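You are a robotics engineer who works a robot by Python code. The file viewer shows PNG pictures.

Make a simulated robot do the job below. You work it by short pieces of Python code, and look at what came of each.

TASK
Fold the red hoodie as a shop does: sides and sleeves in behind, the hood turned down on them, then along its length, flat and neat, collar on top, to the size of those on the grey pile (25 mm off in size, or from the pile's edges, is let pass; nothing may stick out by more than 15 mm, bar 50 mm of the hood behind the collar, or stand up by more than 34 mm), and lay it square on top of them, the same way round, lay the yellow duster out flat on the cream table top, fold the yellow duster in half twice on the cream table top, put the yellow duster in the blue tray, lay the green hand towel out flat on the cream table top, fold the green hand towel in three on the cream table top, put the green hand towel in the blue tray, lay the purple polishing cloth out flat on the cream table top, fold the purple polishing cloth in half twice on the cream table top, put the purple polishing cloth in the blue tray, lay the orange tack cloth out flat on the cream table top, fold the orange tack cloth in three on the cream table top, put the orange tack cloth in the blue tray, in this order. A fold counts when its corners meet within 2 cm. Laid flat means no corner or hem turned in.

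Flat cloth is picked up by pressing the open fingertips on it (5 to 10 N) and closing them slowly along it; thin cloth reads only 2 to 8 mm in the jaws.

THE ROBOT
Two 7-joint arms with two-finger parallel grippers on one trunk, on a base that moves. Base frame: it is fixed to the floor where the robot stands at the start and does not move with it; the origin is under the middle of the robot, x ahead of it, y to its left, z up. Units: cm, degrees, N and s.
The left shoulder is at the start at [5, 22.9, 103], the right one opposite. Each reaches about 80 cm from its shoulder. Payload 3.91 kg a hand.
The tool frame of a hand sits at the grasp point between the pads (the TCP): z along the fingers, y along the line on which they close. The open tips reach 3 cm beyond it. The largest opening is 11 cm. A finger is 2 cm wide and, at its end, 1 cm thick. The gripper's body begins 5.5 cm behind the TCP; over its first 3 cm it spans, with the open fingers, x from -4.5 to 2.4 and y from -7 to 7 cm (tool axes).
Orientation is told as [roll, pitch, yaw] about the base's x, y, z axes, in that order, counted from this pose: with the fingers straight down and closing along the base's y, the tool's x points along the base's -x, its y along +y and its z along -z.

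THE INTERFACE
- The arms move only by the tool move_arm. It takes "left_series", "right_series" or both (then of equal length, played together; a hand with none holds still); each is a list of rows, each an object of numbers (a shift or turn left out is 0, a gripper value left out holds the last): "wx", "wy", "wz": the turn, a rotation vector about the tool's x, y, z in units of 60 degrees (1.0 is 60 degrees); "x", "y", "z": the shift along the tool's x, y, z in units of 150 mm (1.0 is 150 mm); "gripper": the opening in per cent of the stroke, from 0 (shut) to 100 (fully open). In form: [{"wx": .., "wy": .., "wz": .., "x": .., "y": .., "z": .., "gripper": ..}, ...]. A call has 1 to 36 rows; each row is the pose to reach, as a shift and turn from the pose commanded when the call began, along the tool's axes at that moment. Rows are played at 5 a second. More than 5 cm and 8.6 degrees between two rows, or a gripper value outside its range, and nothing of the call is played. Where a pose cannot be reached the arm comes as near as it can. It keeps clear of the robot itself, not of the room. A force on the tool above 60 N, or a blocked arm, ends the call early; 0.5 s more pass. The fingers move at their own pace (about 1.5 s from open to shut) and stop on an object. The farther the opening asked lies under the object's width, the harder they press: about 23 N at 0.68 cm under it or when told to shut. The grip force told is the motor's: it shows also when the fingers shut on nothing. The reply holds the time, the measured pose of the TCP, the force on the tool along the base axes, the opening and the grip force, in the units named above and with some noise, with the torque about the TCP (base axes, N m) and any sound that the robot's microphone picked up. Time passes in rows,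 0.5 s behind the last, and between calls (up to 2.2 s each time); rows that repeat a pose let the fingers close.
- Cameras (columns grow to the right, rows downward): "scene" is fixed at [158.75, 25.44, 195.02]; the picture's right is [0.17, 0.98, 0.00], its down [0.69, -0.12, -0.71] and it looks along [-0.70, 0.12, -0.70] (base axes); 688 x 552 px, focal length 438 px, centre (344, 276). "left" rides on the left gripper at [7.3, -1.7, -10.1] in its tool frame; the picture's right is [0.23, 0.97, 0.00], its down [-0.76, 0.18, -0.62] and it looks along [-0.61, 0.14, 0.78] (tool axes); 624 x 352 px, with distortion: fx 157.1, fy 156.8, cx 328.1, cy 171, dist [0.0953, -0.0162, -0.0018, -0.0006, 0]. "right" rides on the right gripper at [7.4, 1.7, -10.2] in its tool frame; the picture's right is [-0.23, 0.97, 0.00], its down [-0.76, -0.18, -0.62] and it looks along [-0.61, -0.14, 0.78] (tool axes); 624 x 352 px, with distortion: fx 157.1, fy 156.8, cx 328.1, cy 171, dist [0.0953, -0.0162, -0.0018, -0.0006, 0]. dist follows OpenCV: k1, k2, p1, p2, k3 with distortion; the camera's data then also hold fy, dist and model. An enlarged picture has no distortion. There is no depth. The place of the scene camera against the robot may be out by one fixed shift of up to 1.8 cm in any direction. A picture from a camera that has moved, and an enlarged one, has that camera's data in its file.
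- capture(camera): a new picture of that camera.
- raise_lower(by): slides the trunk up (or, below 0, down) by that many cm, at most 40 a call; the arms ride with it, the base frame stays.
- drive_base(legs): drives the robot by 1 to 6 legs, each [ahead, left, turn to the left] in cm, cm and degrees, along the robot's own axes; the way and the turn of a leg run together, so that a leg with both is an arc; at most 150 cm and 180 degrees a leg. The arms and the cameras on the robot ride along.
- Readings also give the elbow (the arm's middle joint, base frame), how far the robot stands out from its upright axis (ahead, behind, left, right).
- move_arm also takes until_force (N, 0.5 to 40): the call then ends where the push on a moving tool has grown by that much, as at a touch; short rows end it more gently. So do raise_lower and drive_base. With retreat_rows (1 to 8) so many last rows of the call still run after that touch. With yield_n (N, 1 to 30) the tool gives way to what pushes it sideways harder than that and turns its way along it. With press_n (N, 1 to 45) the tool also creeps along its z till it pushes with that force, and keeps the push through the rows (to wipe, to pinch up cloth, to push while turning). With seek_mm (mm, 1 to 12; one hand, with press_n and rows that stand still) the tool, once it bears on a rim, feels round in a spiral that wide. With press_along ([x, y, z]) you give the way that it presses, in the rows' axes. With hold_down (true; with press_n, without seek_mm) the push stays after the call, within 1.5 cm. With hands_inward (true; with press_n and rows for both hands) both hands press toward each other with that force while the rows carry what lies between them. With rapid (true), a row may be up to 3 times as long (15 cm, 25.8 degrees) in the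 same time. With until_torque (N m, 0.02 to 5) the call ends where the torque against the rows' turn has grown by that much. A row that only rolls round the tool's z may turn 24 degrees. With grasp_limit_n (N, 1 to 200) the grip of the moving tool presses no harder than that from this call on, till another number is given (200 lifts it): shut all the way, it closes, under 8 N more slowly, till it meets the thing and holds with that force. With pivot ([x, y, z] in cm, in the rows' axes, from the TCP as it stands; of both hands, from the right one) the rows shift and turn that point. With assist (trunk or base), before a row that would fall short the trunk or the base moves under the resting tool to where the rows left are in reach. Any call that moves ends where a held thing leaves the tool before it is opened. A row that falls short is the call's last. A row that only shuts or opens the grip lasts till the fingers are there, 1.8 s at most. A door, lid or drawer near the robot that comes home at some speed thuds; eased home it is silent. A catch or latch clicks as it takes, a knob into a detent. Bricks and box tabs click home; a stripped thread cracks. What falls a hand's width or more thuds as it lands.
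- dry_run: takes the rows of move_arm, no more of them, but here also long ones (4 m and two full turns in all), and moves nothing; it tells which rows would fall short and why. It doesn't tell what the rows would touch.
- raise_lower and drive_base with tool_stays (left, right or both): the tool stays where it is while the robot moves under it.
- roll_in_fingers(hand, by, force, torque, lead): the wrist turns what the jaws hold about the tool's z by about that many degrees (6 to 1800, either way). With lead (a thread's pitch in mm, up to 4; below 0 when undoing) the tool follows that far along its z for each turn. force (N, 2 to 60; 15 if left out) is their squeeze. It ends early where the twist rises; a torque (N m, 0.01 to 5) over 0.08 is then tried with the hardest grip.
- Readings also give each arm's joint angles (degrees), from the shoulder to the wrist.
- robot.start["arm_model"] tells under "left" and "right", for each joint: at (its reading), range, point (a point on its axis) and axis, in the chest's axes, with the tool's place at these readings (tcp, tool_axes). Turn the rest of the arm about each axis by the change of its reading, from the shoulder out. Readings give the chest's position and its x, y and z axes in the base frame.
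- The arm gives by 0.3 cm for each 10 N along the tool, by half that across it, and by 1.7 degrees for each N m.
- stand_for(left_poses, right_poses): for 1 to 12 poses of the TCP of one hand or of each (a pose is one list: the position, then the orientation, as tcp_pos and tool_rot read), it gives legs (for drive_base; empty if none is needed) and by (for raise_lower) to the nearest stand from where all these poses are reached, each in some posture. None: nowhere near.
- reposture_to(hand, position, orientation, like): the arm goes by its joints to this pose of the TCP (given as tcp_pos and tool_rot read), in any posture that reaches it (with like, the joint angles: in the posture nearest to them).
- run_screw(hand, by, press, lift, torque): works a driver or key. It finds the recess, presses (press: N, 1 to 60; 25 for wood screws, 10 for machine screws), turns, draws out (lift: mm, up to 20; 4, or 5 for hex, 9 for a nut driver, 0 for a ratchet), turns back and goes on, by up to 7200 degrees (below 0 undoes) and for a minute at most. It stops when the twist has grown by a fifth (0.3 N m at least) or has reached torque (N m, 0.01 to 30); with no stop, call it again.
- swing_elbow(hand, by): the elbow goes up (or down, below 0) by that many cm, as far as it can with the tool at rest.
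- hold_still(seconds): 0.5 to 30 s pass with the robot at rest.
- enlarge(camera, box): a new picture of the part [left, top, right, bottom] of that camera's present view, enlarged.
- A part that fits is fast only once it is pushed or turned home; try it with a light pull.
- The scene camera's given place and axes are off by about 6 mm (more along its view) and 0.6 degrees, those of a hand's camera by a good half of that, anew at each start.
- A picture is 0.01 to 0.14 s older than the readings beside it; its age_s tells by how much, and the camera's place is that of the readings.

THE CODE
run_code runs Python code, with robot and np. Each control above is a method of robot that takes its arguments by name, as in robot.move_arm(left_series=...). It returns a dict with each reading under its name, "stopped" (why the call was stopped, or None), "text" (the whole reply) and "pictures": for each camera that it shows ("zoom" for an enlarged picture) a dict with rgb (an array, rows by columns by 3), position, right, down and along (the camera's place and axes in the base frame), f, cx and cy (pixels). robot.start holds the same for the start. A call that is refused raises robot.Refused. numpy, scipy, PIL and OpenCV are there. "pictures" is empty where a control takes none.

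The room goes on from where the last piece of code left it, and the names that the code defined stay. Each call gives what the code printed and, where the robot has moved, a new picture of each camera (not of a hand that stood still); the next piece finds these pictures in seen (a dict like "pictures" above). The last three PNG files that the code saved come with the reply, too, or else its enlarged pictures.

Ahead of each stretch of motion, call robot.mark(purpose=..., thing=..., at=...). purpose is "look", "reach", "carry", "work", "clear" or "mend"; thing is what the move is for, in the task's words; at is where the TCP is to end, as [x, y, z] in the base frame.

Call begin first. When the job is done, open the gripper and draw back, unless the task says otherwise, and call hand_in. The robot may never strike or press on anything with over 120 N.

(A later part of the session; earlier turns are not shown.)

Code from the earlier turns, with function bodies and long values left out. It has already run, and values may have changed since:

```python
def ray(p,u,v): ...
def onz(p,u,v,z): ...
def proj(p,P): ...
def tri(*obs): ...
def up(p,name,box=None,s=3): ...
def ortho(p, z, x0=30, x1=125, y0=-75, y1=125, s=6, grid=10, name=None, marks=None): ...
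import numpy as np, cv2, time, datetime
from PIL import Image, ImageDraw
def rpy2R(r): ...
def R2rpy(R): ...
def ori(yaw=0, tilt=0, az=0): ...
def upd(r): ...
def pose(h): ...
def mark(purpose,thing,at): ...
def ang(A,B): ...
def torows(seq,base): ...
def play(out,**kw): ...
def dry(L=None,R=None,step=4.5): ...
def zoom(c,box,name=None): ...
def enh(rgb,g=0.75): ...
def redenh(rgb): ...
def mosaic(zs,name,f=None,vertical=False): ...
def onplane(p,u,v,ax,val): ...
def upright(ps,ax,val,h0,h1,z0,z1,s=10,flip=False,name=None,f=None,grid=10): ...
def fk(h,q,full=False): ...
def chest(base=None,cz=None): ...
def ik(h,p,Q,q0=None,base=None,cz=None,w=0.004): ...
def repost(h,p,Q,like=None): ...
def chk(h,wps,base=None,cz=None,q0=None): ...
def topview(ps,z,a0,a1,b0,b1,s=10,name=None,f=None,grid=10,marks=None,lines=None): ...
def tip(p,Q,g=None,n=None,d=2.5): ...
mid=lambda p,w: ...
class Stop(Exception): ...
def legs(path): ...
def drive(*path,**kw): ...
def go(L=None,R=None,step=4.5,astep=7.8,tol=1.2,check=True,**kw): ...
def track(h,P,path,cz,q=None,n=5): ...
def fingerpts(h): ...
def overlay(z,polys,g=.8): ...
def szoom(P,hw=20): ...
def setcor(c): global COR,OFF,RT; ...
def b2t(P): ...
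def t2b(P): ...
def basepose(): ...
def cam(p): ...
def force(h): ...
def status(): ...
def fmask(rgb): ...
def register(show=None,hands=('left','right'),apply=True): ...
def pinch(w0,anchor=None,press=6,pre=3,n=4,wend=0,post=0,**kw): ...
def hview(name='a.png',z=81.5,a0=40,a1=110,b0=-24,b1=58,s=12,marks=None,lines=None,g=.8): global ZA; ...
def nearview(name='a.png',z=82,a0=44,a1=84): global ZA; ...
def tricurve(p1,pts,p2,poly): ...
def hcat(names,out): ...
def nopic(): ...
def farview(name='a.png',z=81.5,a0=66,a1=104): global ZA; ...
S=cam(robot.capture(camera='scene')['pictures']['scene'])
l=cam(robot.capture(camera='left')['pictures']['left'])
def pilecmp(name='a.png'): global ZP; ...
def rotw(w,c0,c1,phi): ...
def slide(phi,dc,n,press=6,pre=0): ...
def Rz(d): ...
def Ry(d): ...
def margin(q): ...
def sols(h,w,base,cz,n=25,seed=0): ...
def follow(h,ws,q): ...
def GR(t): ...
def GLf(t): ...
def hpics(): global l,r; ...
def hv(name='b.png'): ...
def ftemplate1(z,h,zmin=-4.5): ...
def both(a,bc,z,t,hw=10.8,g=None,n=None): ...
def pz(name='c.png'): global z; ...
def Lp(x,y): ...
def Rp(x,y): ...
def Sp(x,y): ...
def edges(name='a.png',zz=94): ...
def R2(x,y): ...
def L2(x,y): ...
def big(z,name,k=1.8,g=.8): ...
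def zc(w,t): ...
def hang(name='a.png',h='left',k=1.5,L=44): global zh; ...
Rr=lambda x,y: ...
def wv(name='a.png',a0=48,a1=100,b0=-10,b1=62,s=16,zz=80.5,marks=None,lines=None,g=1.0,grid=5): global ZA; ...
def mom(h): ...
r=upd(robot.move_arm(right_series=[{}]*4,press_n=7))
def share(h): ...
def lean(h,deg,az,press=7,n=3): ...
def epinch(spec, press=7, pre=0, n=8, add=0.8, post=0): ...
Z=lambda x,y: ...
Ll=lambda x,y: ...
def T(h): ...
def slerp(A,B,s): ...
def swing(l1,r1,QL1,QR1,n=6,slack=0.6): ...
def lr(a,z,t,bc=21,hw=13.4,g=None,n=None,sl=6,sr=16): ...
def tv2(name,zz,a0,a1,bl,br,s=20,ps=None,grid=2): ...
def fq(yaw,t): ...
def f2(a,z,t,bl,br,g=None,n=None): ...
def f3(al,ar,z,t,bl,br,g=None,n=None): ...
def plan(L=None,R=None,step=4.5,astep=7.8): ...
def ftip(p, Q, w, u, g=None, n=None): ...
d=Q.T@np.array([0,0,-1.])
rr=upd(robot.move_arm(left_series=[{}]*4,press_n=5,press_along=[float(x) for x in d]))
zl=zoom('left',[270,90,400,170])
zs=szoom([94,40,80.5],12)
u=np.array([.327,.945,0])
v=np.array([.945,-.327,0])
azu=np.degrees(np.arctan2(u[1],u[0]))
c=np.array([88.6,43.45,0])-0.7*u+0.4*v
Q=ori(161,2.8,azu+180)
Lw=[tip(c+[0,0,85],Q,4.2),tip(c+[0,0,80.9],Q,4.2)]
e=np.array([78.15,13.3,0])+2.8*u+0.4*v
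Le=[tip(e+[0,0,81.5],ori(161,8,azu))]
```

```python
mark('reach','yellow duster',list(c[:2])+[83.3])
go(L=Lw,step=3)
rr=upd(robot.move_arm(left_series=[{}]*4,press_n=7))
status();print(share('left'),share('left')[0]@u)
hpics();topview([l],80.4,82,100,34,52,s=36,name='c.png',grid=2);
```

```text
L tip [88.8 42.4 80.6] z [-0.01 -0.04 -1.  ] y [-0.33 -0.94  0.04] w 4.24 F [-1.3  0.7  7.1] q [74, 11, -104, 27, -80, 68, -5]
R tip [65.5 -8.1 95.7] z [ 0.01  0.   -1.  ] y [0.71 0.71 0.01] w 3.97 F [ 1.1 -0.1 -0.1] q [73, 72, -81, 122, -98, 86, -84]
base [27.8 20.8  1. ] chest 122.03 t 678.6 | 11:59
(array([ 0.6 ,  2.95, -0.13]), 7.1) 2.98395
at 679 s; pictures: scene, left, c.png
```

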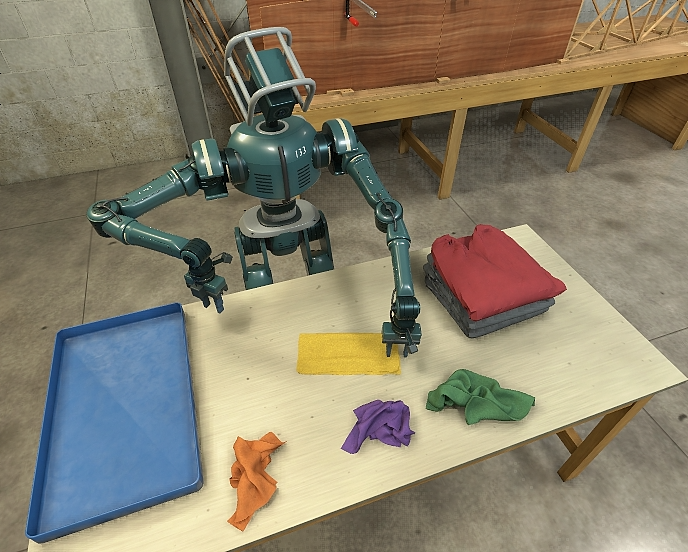

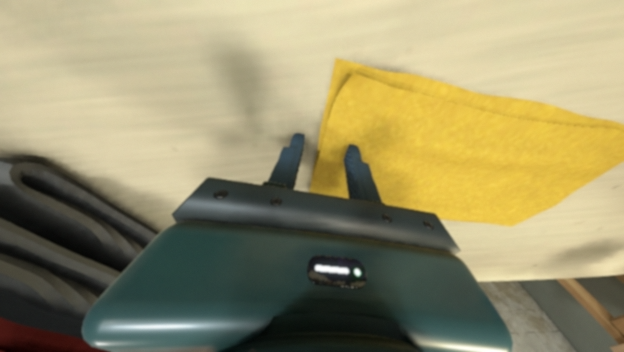

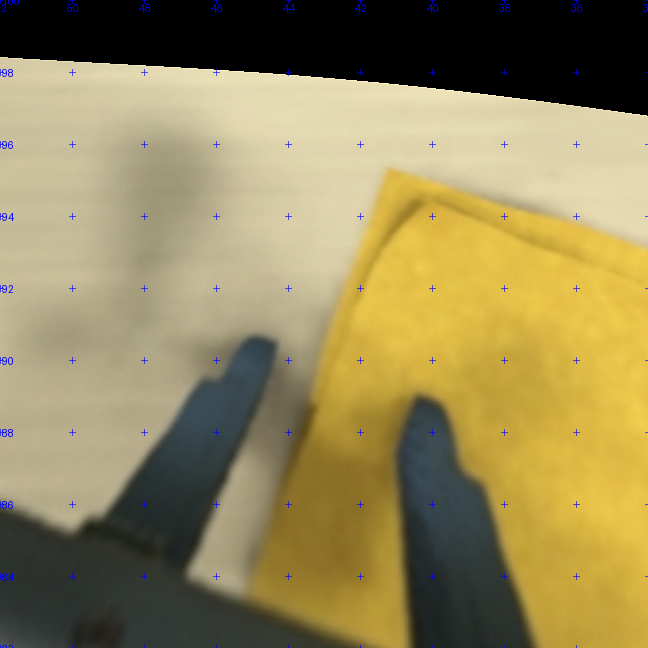

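```python
mark('work','yellow duster',[79.4,15.8,84])
rr=epinch({'left':(4.2,-u)},press=7,pre=0,n=8,add=0.8,post=1)
status()
zl=zoom('left',[250,50,430,170]);Image.fromarray(zl['rgb']).save('b.png')
```

```text
L tip [88.3 40.7 80.9] z [-0.02 -0.06 -1.  ] y [-0.33 -0.94  0.06] w 0.92 F [-0.8  2.4 11. ] q [74, 12, -104, 31, -80, 68, -2]
R tip [65.4 -8.1 95.7] z [ 0.01  0.01 -1.  ] y [0.71 0.71 0.01] w 3.97 F [-0.  -0.8  1.2] q [73, 72, -81, 122, -98, 86, -84]
base [27.8 20.8  1. ] chest 122.03 t 680.7 | 11:59
at 681 s; pictures: scene, left, b.png
```

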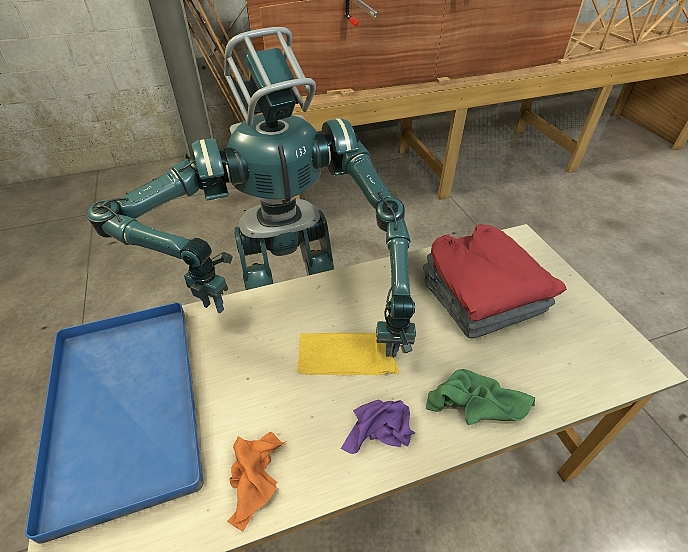

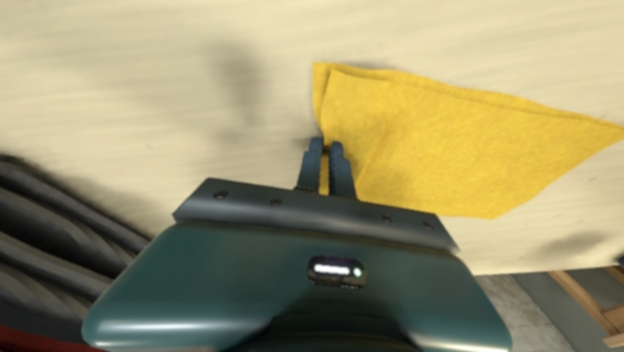

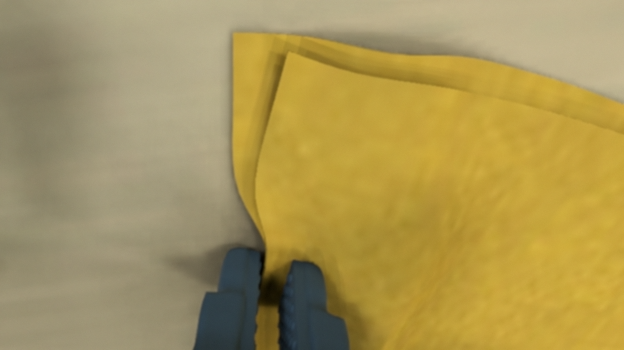

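```python
p0=T('left')
go(L=[tip(p0-0.7*u+[0,0,3.5],ori(161,0,0),0)],step=2)
status()
zl=zoom('left',[250,50,430,190]);Image.fromarray(zl['rgb']).save('b.png')
zs=szoom([88,38,82],22);big(zs,'a.png',1.3,1.0)
```

```text
L tip [87.8 39.9 83.9] z [-0. -0. -1.] y [-0.33 -0.94  0.  ] w 0.27 F [ 0.5 -0.4  0.2] q [79, 15, -106, 43, -83, 70, 8]
R tip [65.5 -8.1 95.7] z [ 0.01  0.   -1.  ] y [0.71 0.71 0.01] w 3.97 F [-0.1  0.5 -0.9] q [73, 72, -81, 122, -98, 86, -84]
base [27.8 20.8  1. ] chest 122.06 t 681.7 | 11:59
at 682 s; pictures: scene, left, b.png, a.png
```

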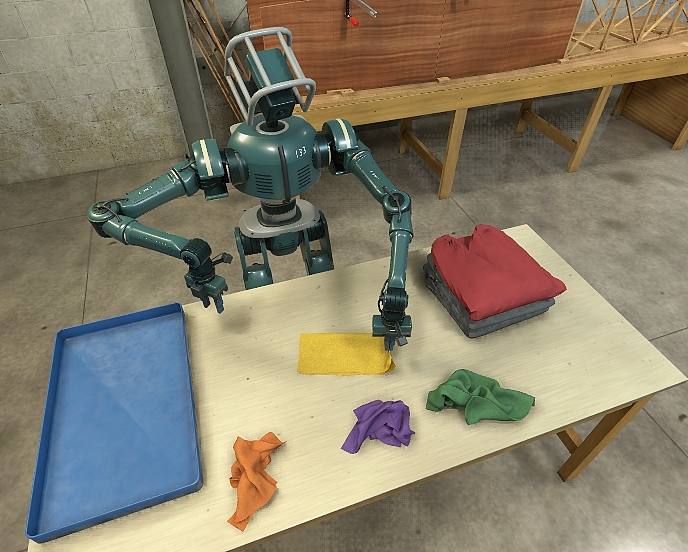

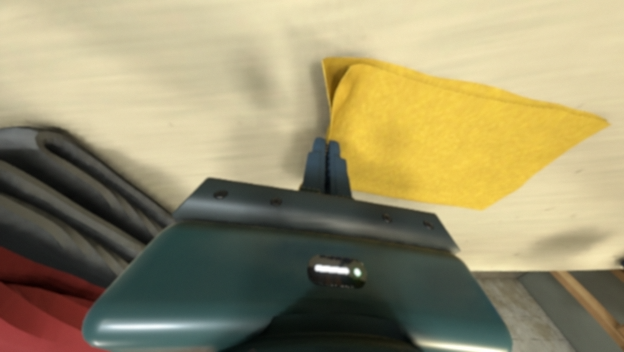

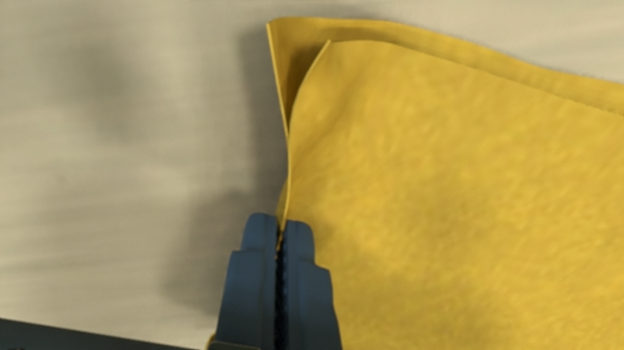

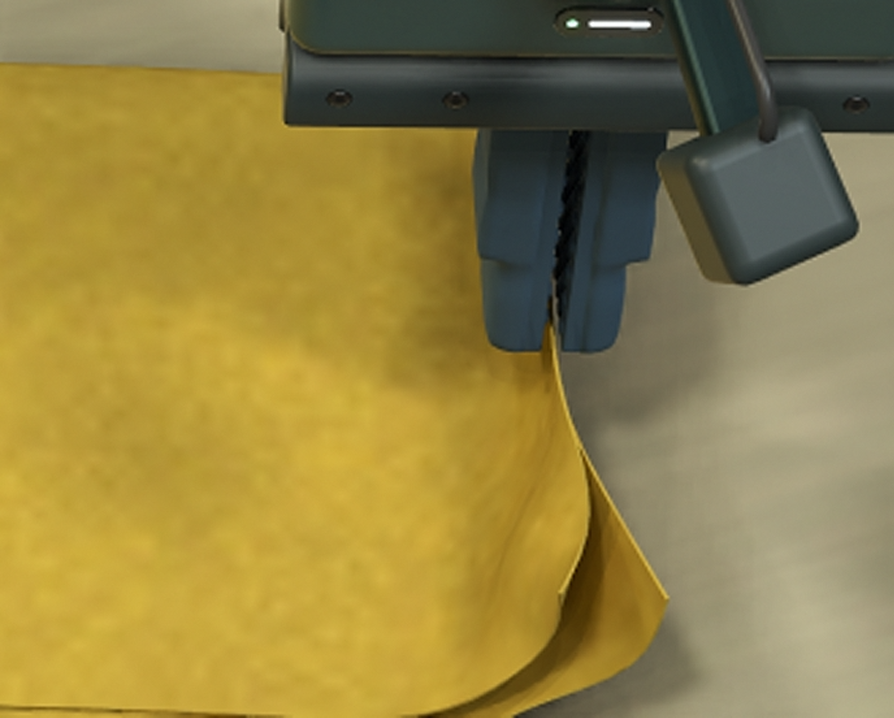

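```python
hpics();print(onz(l,607,122,80.4),onz(l,483,208,80.4))
p0=T('left');e=np.array([78.15,13.3,0])+1.4*u+0.4*v
cen=(p0*[1,1,0]+e)/2;Rr=np.linalg.norm(p0[:2]-e[:2])/2;print(cen,Rr)
def arcp(cen,u,Rr,H,ph,z0=80.8): return cen+u*Rr*np.cos(np.radians(ph))+np.array([0,0,z0+H*np.sin(np.radians(ph))])
Lw=[tip(arcp(cen,u,Rr,11.5,ph),ori(161,t,azu)) for ph,t in((40,3),(65,6),(90,9),(115,12),(140,14),(158,14))]
print(dry(L=Lw+[tip(e+[0,0,81.6],ori(161,12,azu))])['text'])
go(L=Lw,step=3.6)
status();hpics()
topview([l],80.4,66,94,4,36,s=26,name='c.png',grid=2)
zs=szoom([82,20,82],24);big(zs,'a.png',1.3,1.0)
```

```text
[85.4877333  13.20114178 80.4       ] [72.7998121  17.94044841 80.4       ]
[83.38897819 27.1951868   0.        ] 13.444472906295776
dry 12 rows: every row is in reach
every row is in reach
L tip [79.6 15.4 85. ] z [ 0.08  0.23 -0.97] y [-0.32 -0.92 -0.24] w 0.27 F [-0.7 -0.2  0.1] q [79, -19, -113, 38, -92, 79, 40]
R tip [65.5 -8.1 95.7] z [ 0.01  0.   -1.  ] y [0.71 0.71 0.01] w 3.97 F [-0.2  0.6  0.1] q [73, 72, -81, 122, -98, 86, -84]
base [27.8 20.8  1. ] chest 122.07 t 685.2 | 12:00
at 685 s; pictures: scene, left, c.png, a.png
```

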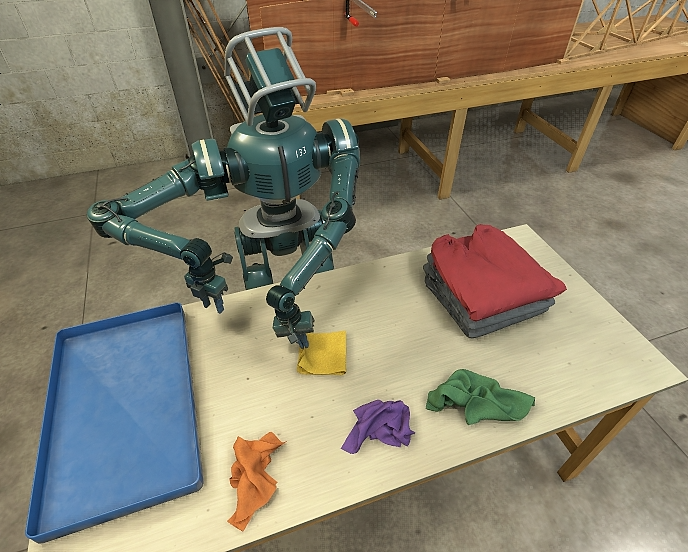

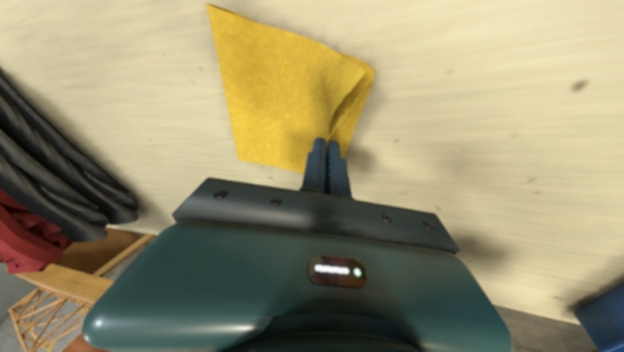

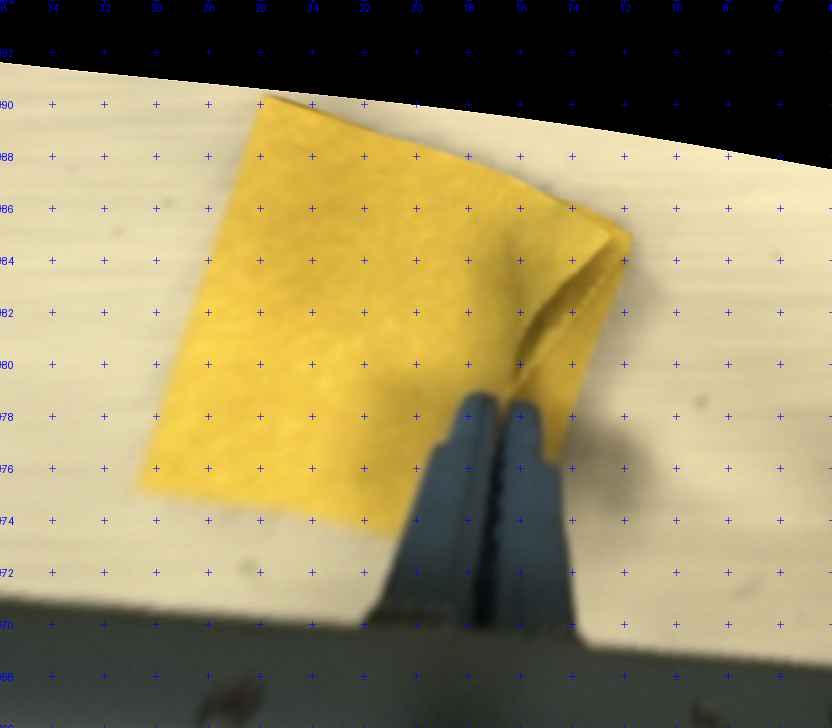

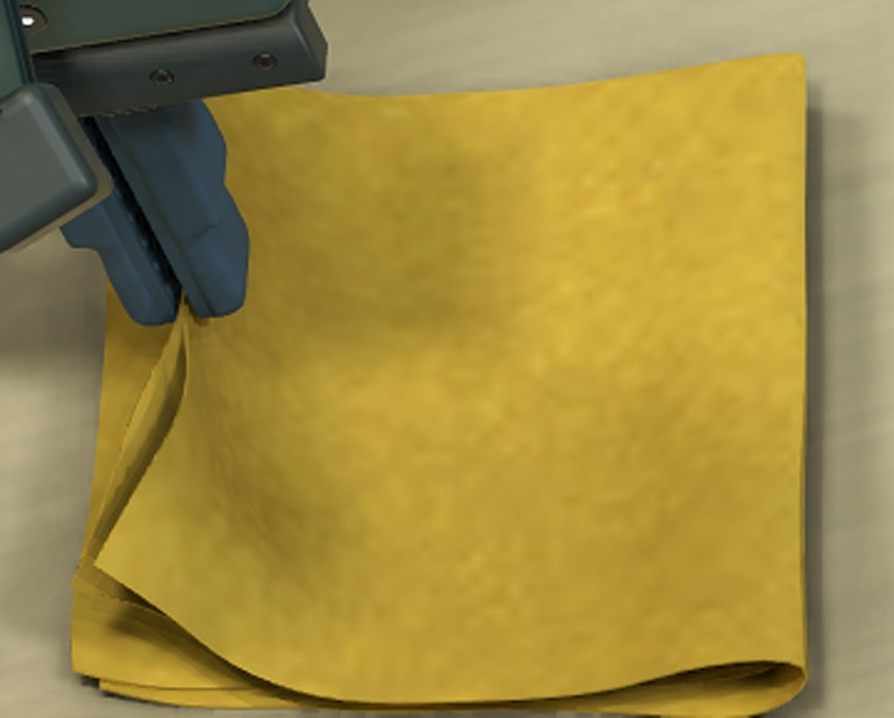

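```python
e=np.array([79.65,15.0,0])
go(L=[tip(e+[0,0,83],ori(161,14,azu)),tip(e+[0,0,81.7],ori(161,14,azu))],step=2)
mark('clear','yellow duster',[80,16,94])
go(L=[tip(e-1.2*u+[0,0,81.9],ori(161,8,azu),2.6,3),tip(e-3*u+[0,0,82.1],ori(161,4,azu),3,2),tip(e-2*u+[0,0,87],ori(161,2,azu),3.5),tip(e+6*u+[0,0,93],ori(161,0,0),4)],step=3.5)
status();hpics()
topview([l],80.5,66,94,4,36,s=26,name='c.png',grid=2)
zs=szoom([82,20,82],24);big(zs,'a.png',1.3,1.0)
```

```text
L tip [81.7 20.5 93.2] z [ 0.01 -0.   -1.  ] y [-0.32 -0.95 -0.  ] w 4.03 F [ 0.4 -1.  -0.3] q [88, 2, -103, 59, -85, 78, 37]
R tip [65.5 -8.1 95.7] z [ 0.01  0.   -1.  ] y [0.71 0.71 0.01] w 3.97 F [0.  0.1 0.4] q [73, 72, -81, 122, -98, 86, -84]
base [27.8 20.8  1. ] chest 122.07 t 688.7 | 12:00
at 689 s; pictures: scene, left, c.png, a.png
```

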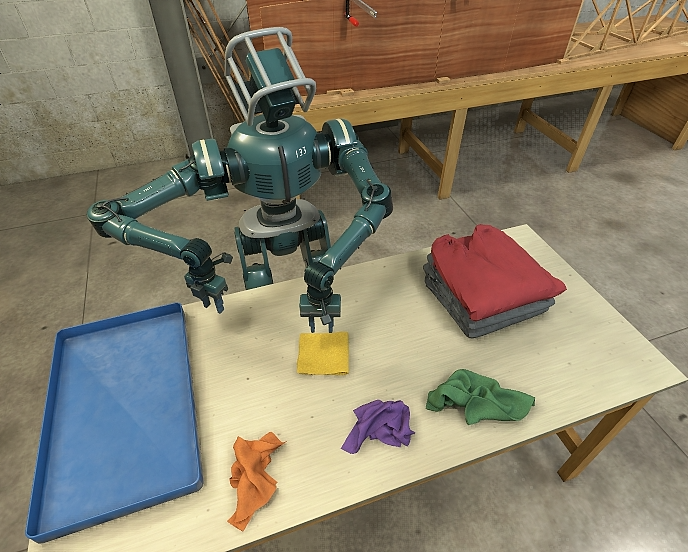

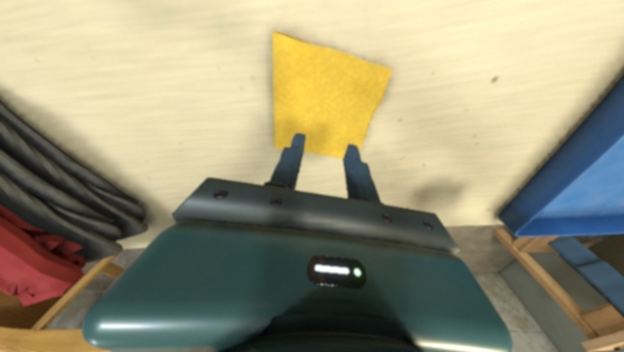

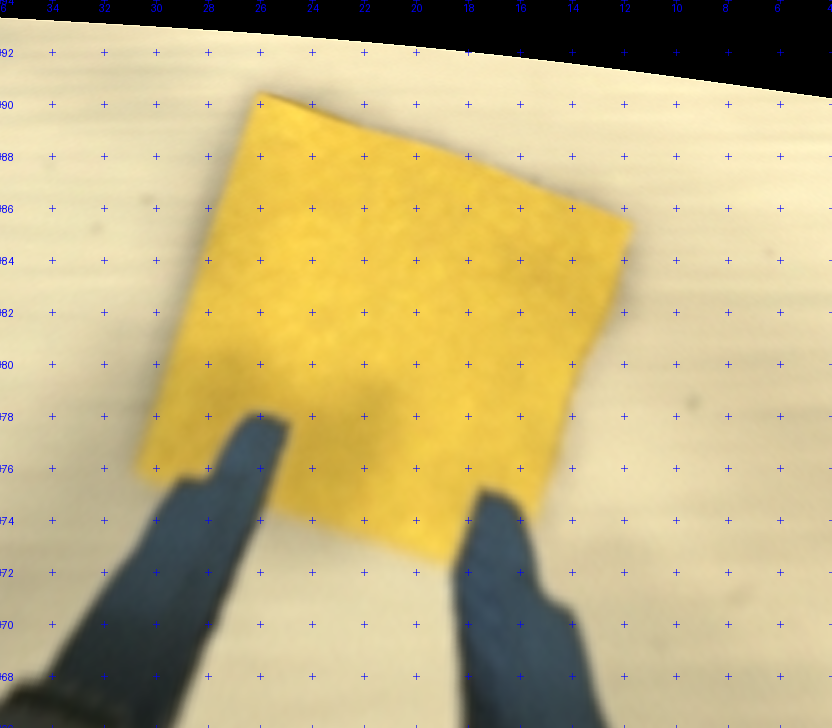

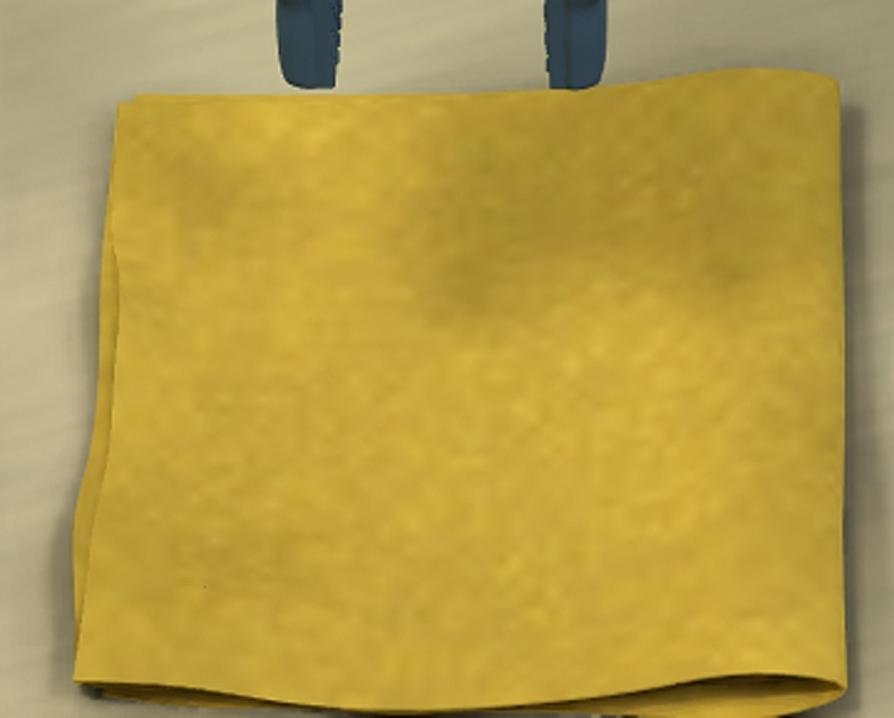

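```python
zs=szoom([85.5,13,80.8],8);big(zs,'a.png',1.3,0.8)
zl=zoom('left',[350,45,410,100]);Image.fromarray(enh(zl['rgb'],1.0)).save('b.png')
```

```text
at 689 s; pictures: a.png, b.png
```

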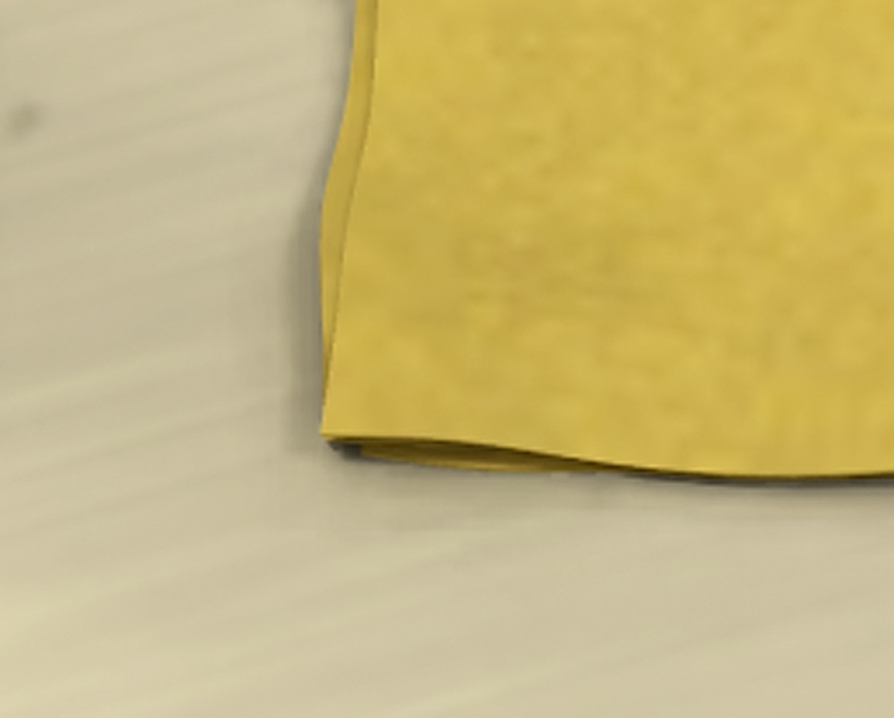

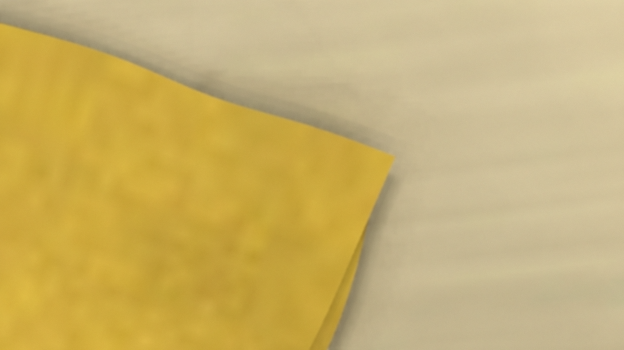

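```python
mark('reach','yellow duster',[79.4,14.5,83.3])
c=np.array([79.1,13.7,0])+0.8*u
Q=ori(-19,4.2,azu)
Rw=[tip((72,3,93),ori(-30,2,azu),5),tip(c-1.5*u+[0,0,86],Q,5),tip(c+[0,0,83],Q,5),tip(c+[0,0,81.0],Q,5)]
Lw=[tip((78,32,98),ori(140,0,0),4),tip((72,44,100),ori(120,0,0),4)]
print(dry(L=Lw,R=Rw)['text'])
chk('right',Rw[-1:]+[tip((61,-24,99),ori(0,5,90)),tip((61,-35.3,82),ori(0,20,90))])
go(L=Lw,R=Rw,step=3.5)
rr=upd(robot.move_arm(right_series=[{}]*4,press_n=7))
status();print(share('right'),share('right')[0]@u)
hpics();topview([r],80.5,68,88,6,26,s=32,name='c.png',grid=2);
```

```text
dry 9 rows: every row is in reach
every row is in reach
r [79. 14. 83.] [  66   19  -89   72 -108   73 -106] err 0.0 elbow [ 61. -10. 110.]
r [ 61. -24. 101.] [  76   98  -81  114  -85   84 -163] err 0.0 elbow [ 32. -33. 123.]
r [ 61. -36.  84.] [ 111   92 -144   95  -86   54 -169] err 10.5 elbow [ 35. -33. 121.]
L tip [71.7 44.  99.9] z [-0.01  0.01 -1.  ] y [-0.86 -0.5   0.  ] w 4.03 F [-0.4 -0.5 -0.4] q [100, 50, -104, 106, -85, 83, -6]
R tip [79.4 14.6 80.7] z [ 0.02  0.06 -1.  ] y [0.32 0.94 0.07] w 4.98 F [-1.3 -0.   6.2] q [66, 19, -89, 71, -108, 73, -107]
base [27.8 20.8  1. ] chest 121.92 t 692.2 | 12:02
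(array([-0.84, -3.72, -0.25]), 6.2) -3.79008
at 692 s; pictures: scene, right, left, c.png
```

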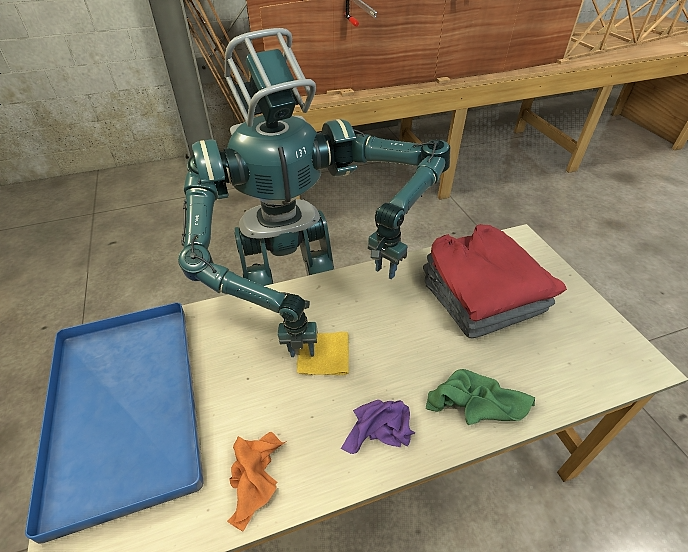

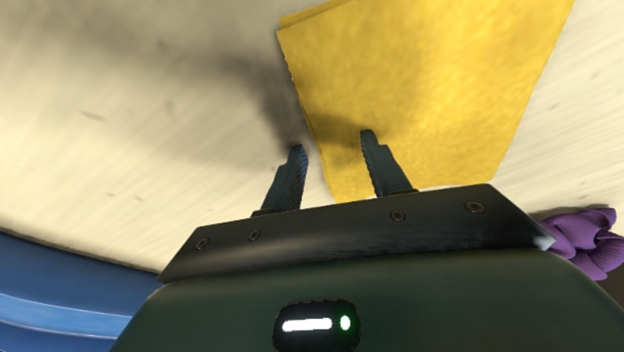

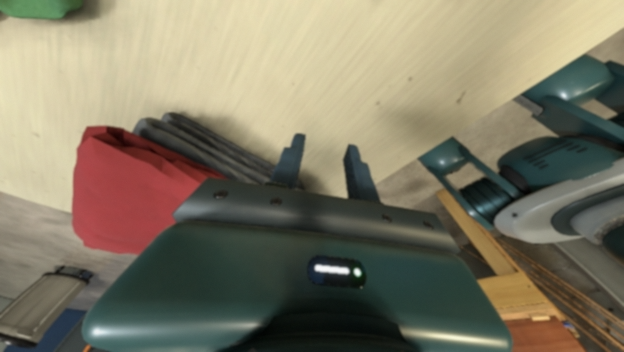

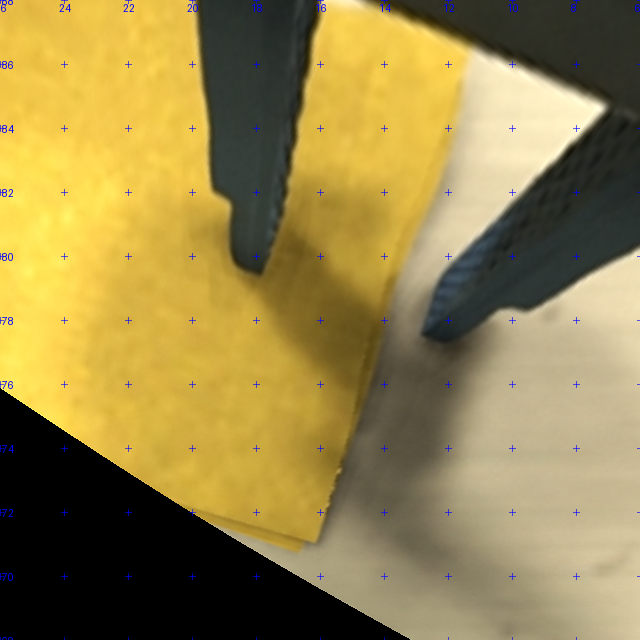

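```python
mark('carry','yellow duster',[55,-30,84.5])
rr=epinch({'right':(5,u)},press=7,pre=0,n=10,add=2.0,post=2)
status()
zl=zoom('right',[250,20,430,200]);Image.fromarray(zl['rgb']).save('c.png')
p0=T('right')
go(R=[tip(p0+0.6*u+[0,0,4.5],ori(-19,0,0),0)],step=2.5)
status()
zl=zoom('right',[250,20,430,200]);Image.fromarray(zl['rgb']).save('b.png')
zs=szoom([81,19,82],20);big(zs,'a.png',1.3,1.0)
```

```text
L tip [71.7 44.  99.9] z [-0.01  0.01 -1.  ] y [-0.86 -0.5   0.  ] w 4.03 F [-0.1  0.2  0.2] q [100, 50, -104, 106, -85, 83, -6]
R tip [80.2 16.9 80.8] z [ 0.04  0.1  -0.99] y [0.32 0.94 0.1 ] w 0.49 F [-0.3 -0.4  6. ] q [66, 16, -88, 67, -108, 71, -107]
base [27.8 20.8  1. ] chest 121.92 t 694.8 | 12:02
L tip [71.8 44.  99.9] z [-0.01  0.01 -1.  ] y [-0.86 -0.5   0.  ] w 4.03 F [ 0.8 -0.   0.6] q [100, 50, -104, 106, -85, 83, -6]
R tip [80.3 17.4 84.9] z [ 0.  0. -1.] y [0.32 0.95 0.01] w 0.31 F [-0.7  0.3 -0.7] q [71, 13, -88, 67, -106, 80, -105]
base [27.8 20.8  1. ] chest 121.86 t 695.8 | 12:02
at 696 s; pictures: scene, right, c.png, b.png, a.png
```

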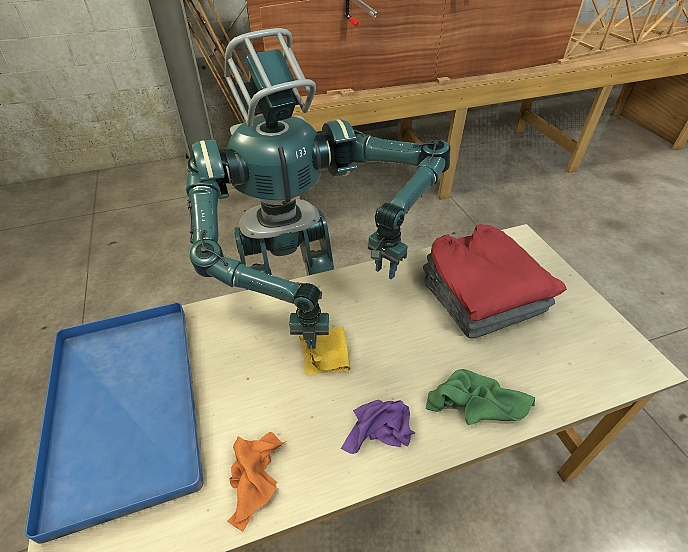

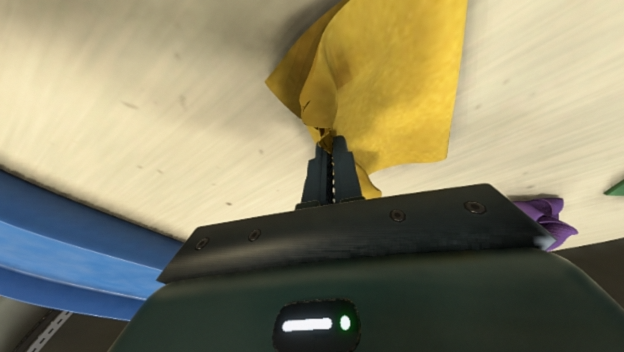

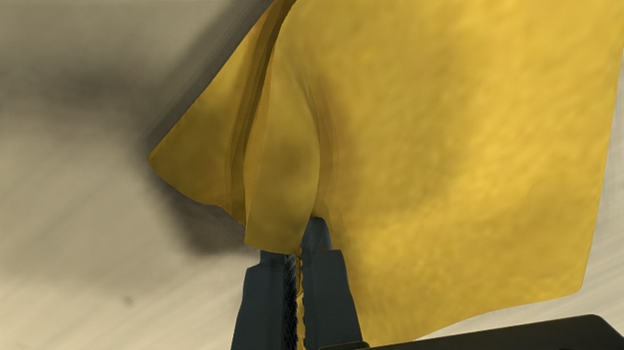

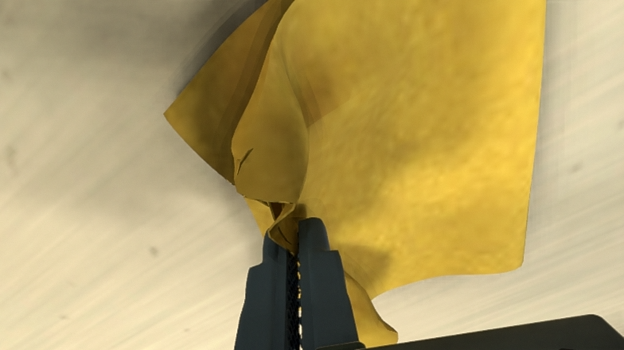

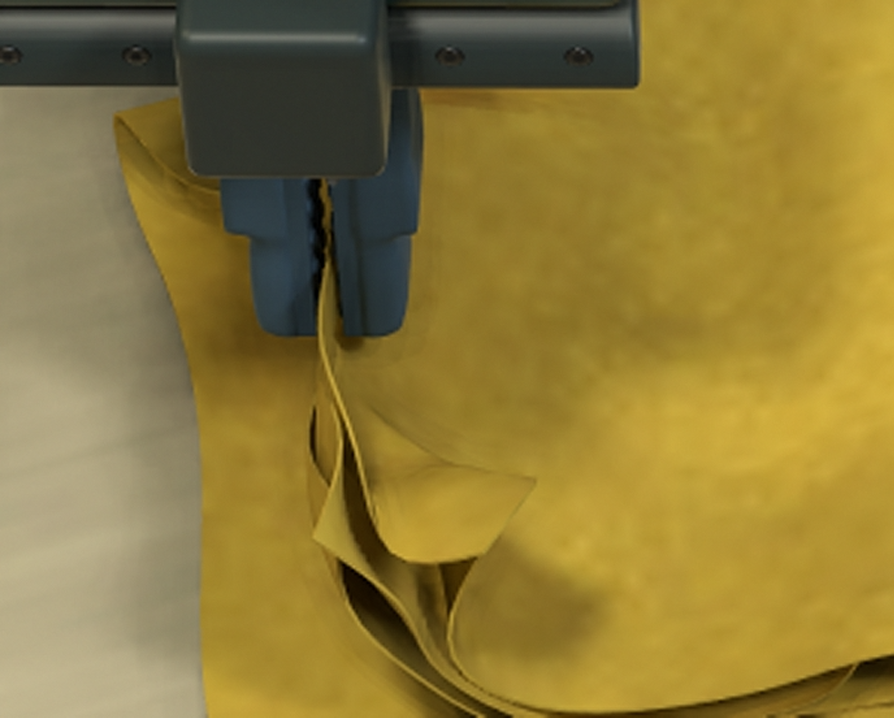

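```python
zs=szoom([81,20,83],30);big(zs,'a.png',1.5,1.0)
zl=zoom('right',[230,0,490,210]);big(zl,'b.png',1.5,0.9)
```

```text
at 696 s; pictures: a.png, b.png
```

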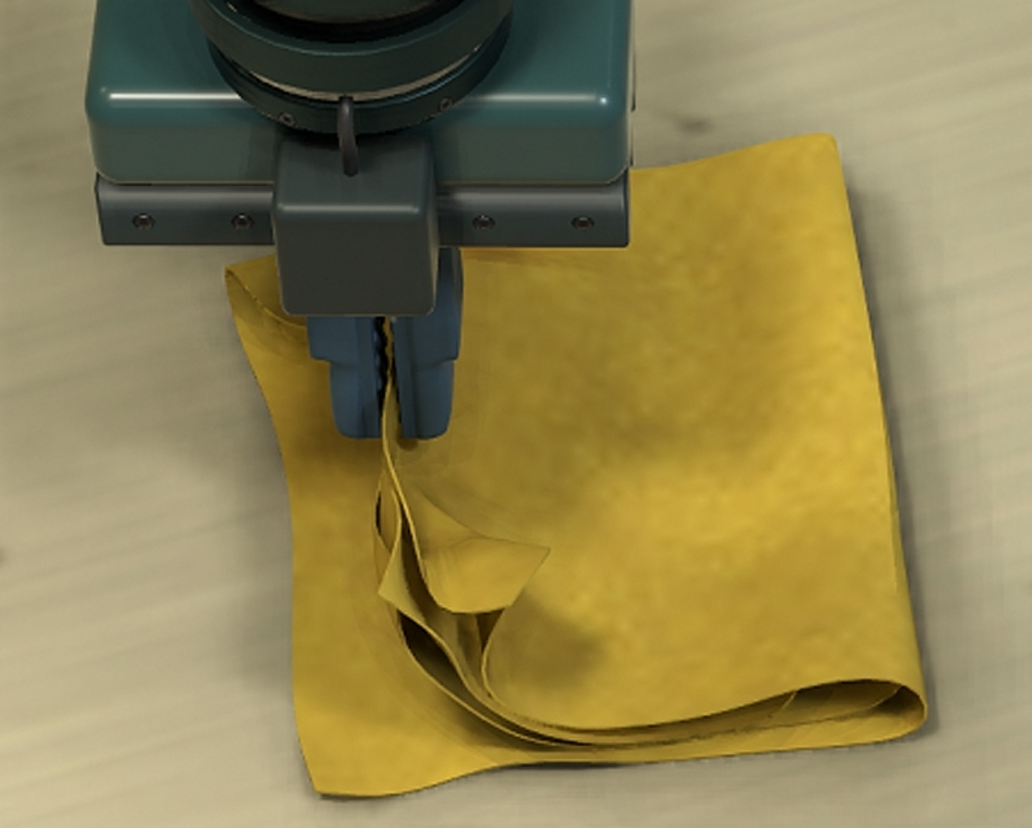

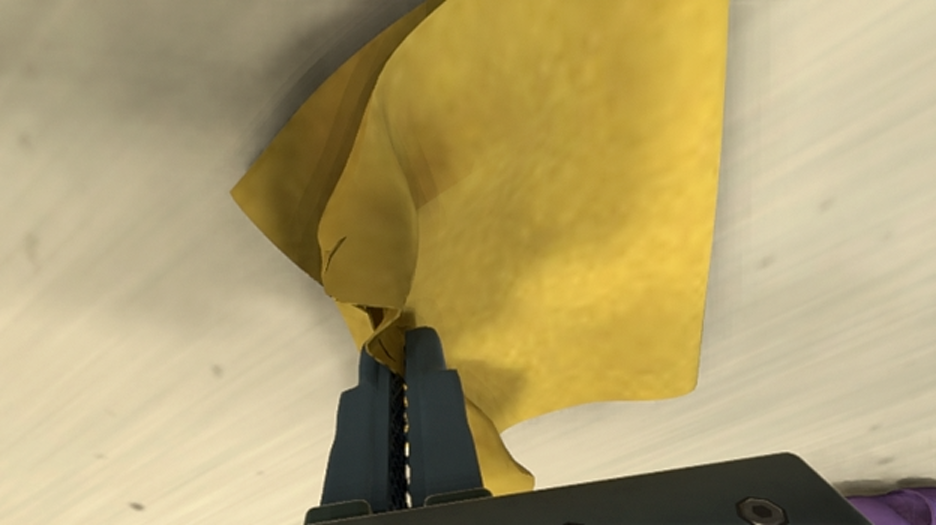

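```python
print('bottom far corner',onz(zs,316/1.5,795/1.5,80.2),'fold far',onz(zs,925/1.5,722/1.5,80.8),'near corner',tri((zs,227/1.5,268/1.5),(zl,231/1.5,192/1.5)))
hpics()
zs0=S
print(T('right'))
wv('a.png',66,96,4,38,s=24,zz=80.3,grid=2);
```

```text
bottom far corner [87.21602925 13.24534747 80.2       ] fold far [90.18051479 26.46097802 80.8       ] near corner (array([73.0490055 , 15.03769732, 80.93211801]), [0.01, 0.01])
[80.26236471 17.39761247 84.90003808]
at 696 s; pictures: a.png
```

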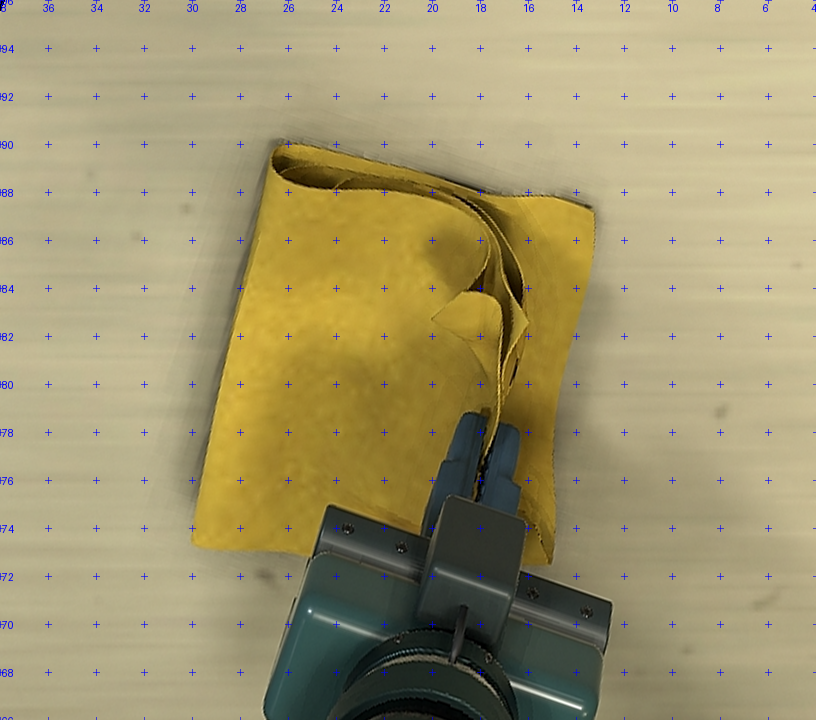

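```python
mark('mend','yellow duster',[80.3,15.8,84])
u=np.array([.19,.982,0]);v=np.array([.982,-.19,0]);azu=79
e=np.array([80.6,17.5,0])
Rw=[tip(e+0.3*u+[0,0,83.3],ori(-14,22,azu)),tip(e+[0,0,81.75],ori(-11,42,azu))]
R2=[tip(e-0.2*u+[0,0,82.1],ori(-11,42,azu),1.5,3),tip(e-4.5*u+[0,0,83.0],ori(-11,42,azu),2,3),tip(e-7*u+[0,0,88],ori(-30,25,azu),3),tip(e-3*u+[0,0,93],ori(-60,8,azu),4)]
print(dry(R=Rw+R2)['text'])
go(R=Rw,step=2.5);status()
zs=szoom([81,20,83],30);big(zs,'a.png',1.5,1.0)
```

```text
dry 21 rows: every row is in reach
every row is in reach
L tip [71.8 44.  99.9] z [-0.01  0.01 -1.  ] y [-0.86 -0.5   0.  ] w 4.03 F [-0.7 -0.6  0.9] q [100, 50, -104, 106, -85, 83, -6]
R tip [80.7 17.4 81.8] z [ 0.12  0.66 -0.74] y [0.14 0.73 0.67] w 0.29 F [-0.5  0.4 -0.1] q [51, 30, -72, 73, -88, 48, -143]
base [27.8 20.8  1. ] chest 121.86 t 697.5 | 12:04
at 698 s; pictures: scene, right, a.png
```

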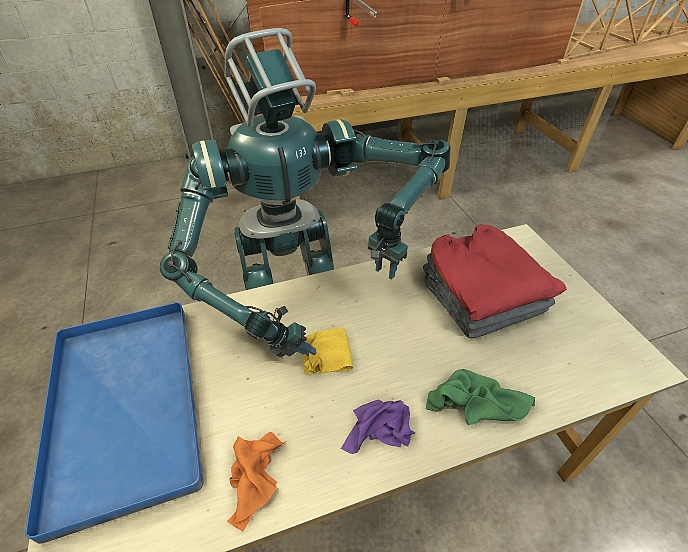

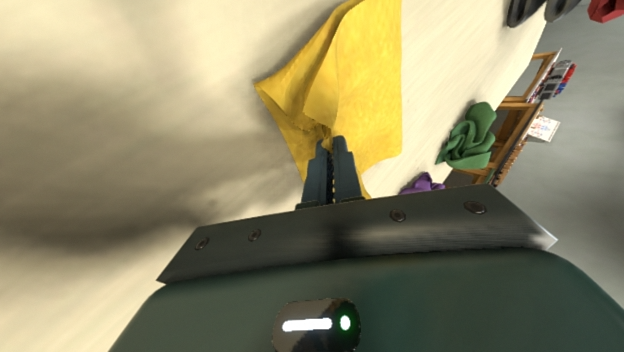

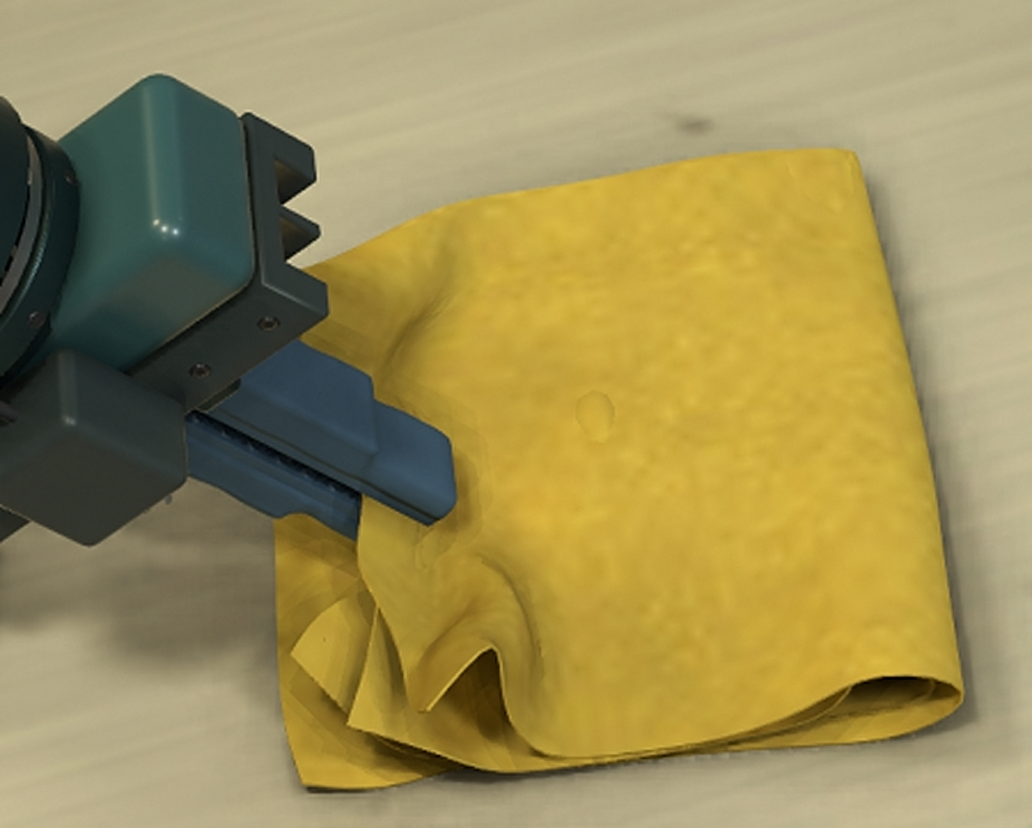

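```python
e=T('right')*[1,1,0]-1.6*u
R2=[tip(e+[0,0,81.9],ori(-11,42,azu),None,2),tip(e-0.2*u+[0,0,82.2],ori(-11,42,azu),1.5,3),tip(e-4.0*u+[0,0,83.0],ori(-11,42,azu),2,3),tip(e-6.5*u+[0,0,88],ori(-25,25,azu),3),tip(e-4*u+[0,0,92],ori(-45,8,azu),4)]
go(R=R2,step=3.5);status()
zs=szoom([81,20,82],26);big(zs,'a.png',1.5,1.0)
hpics();topview([r],80.5,66,94,6,34,s=26,name='c.png',grid=2);
```

```text
L tip [71.8 44.1 99.9] z [-0.01  0.01 -1.  ] y [-0.86 -0.5   0.  ] w 4.03 F [ 0.2  0.5 -0.1] q [100, 50, -104, 106, -85, 83, -6]
R tip [79.7 12.1 92. ] z [ 0.03  0.13 -0.99] y [0.71 0.69 0.12] w 4.0 F [-0.2  0.8  0.7] q [73, 29, -80, 84, -102, 82, -79]
base [27.8 20.8  1. ] chest 121.86 t 701.0 | 12:04
at 701 s; pictures: scene, right, a.png, c.png
```

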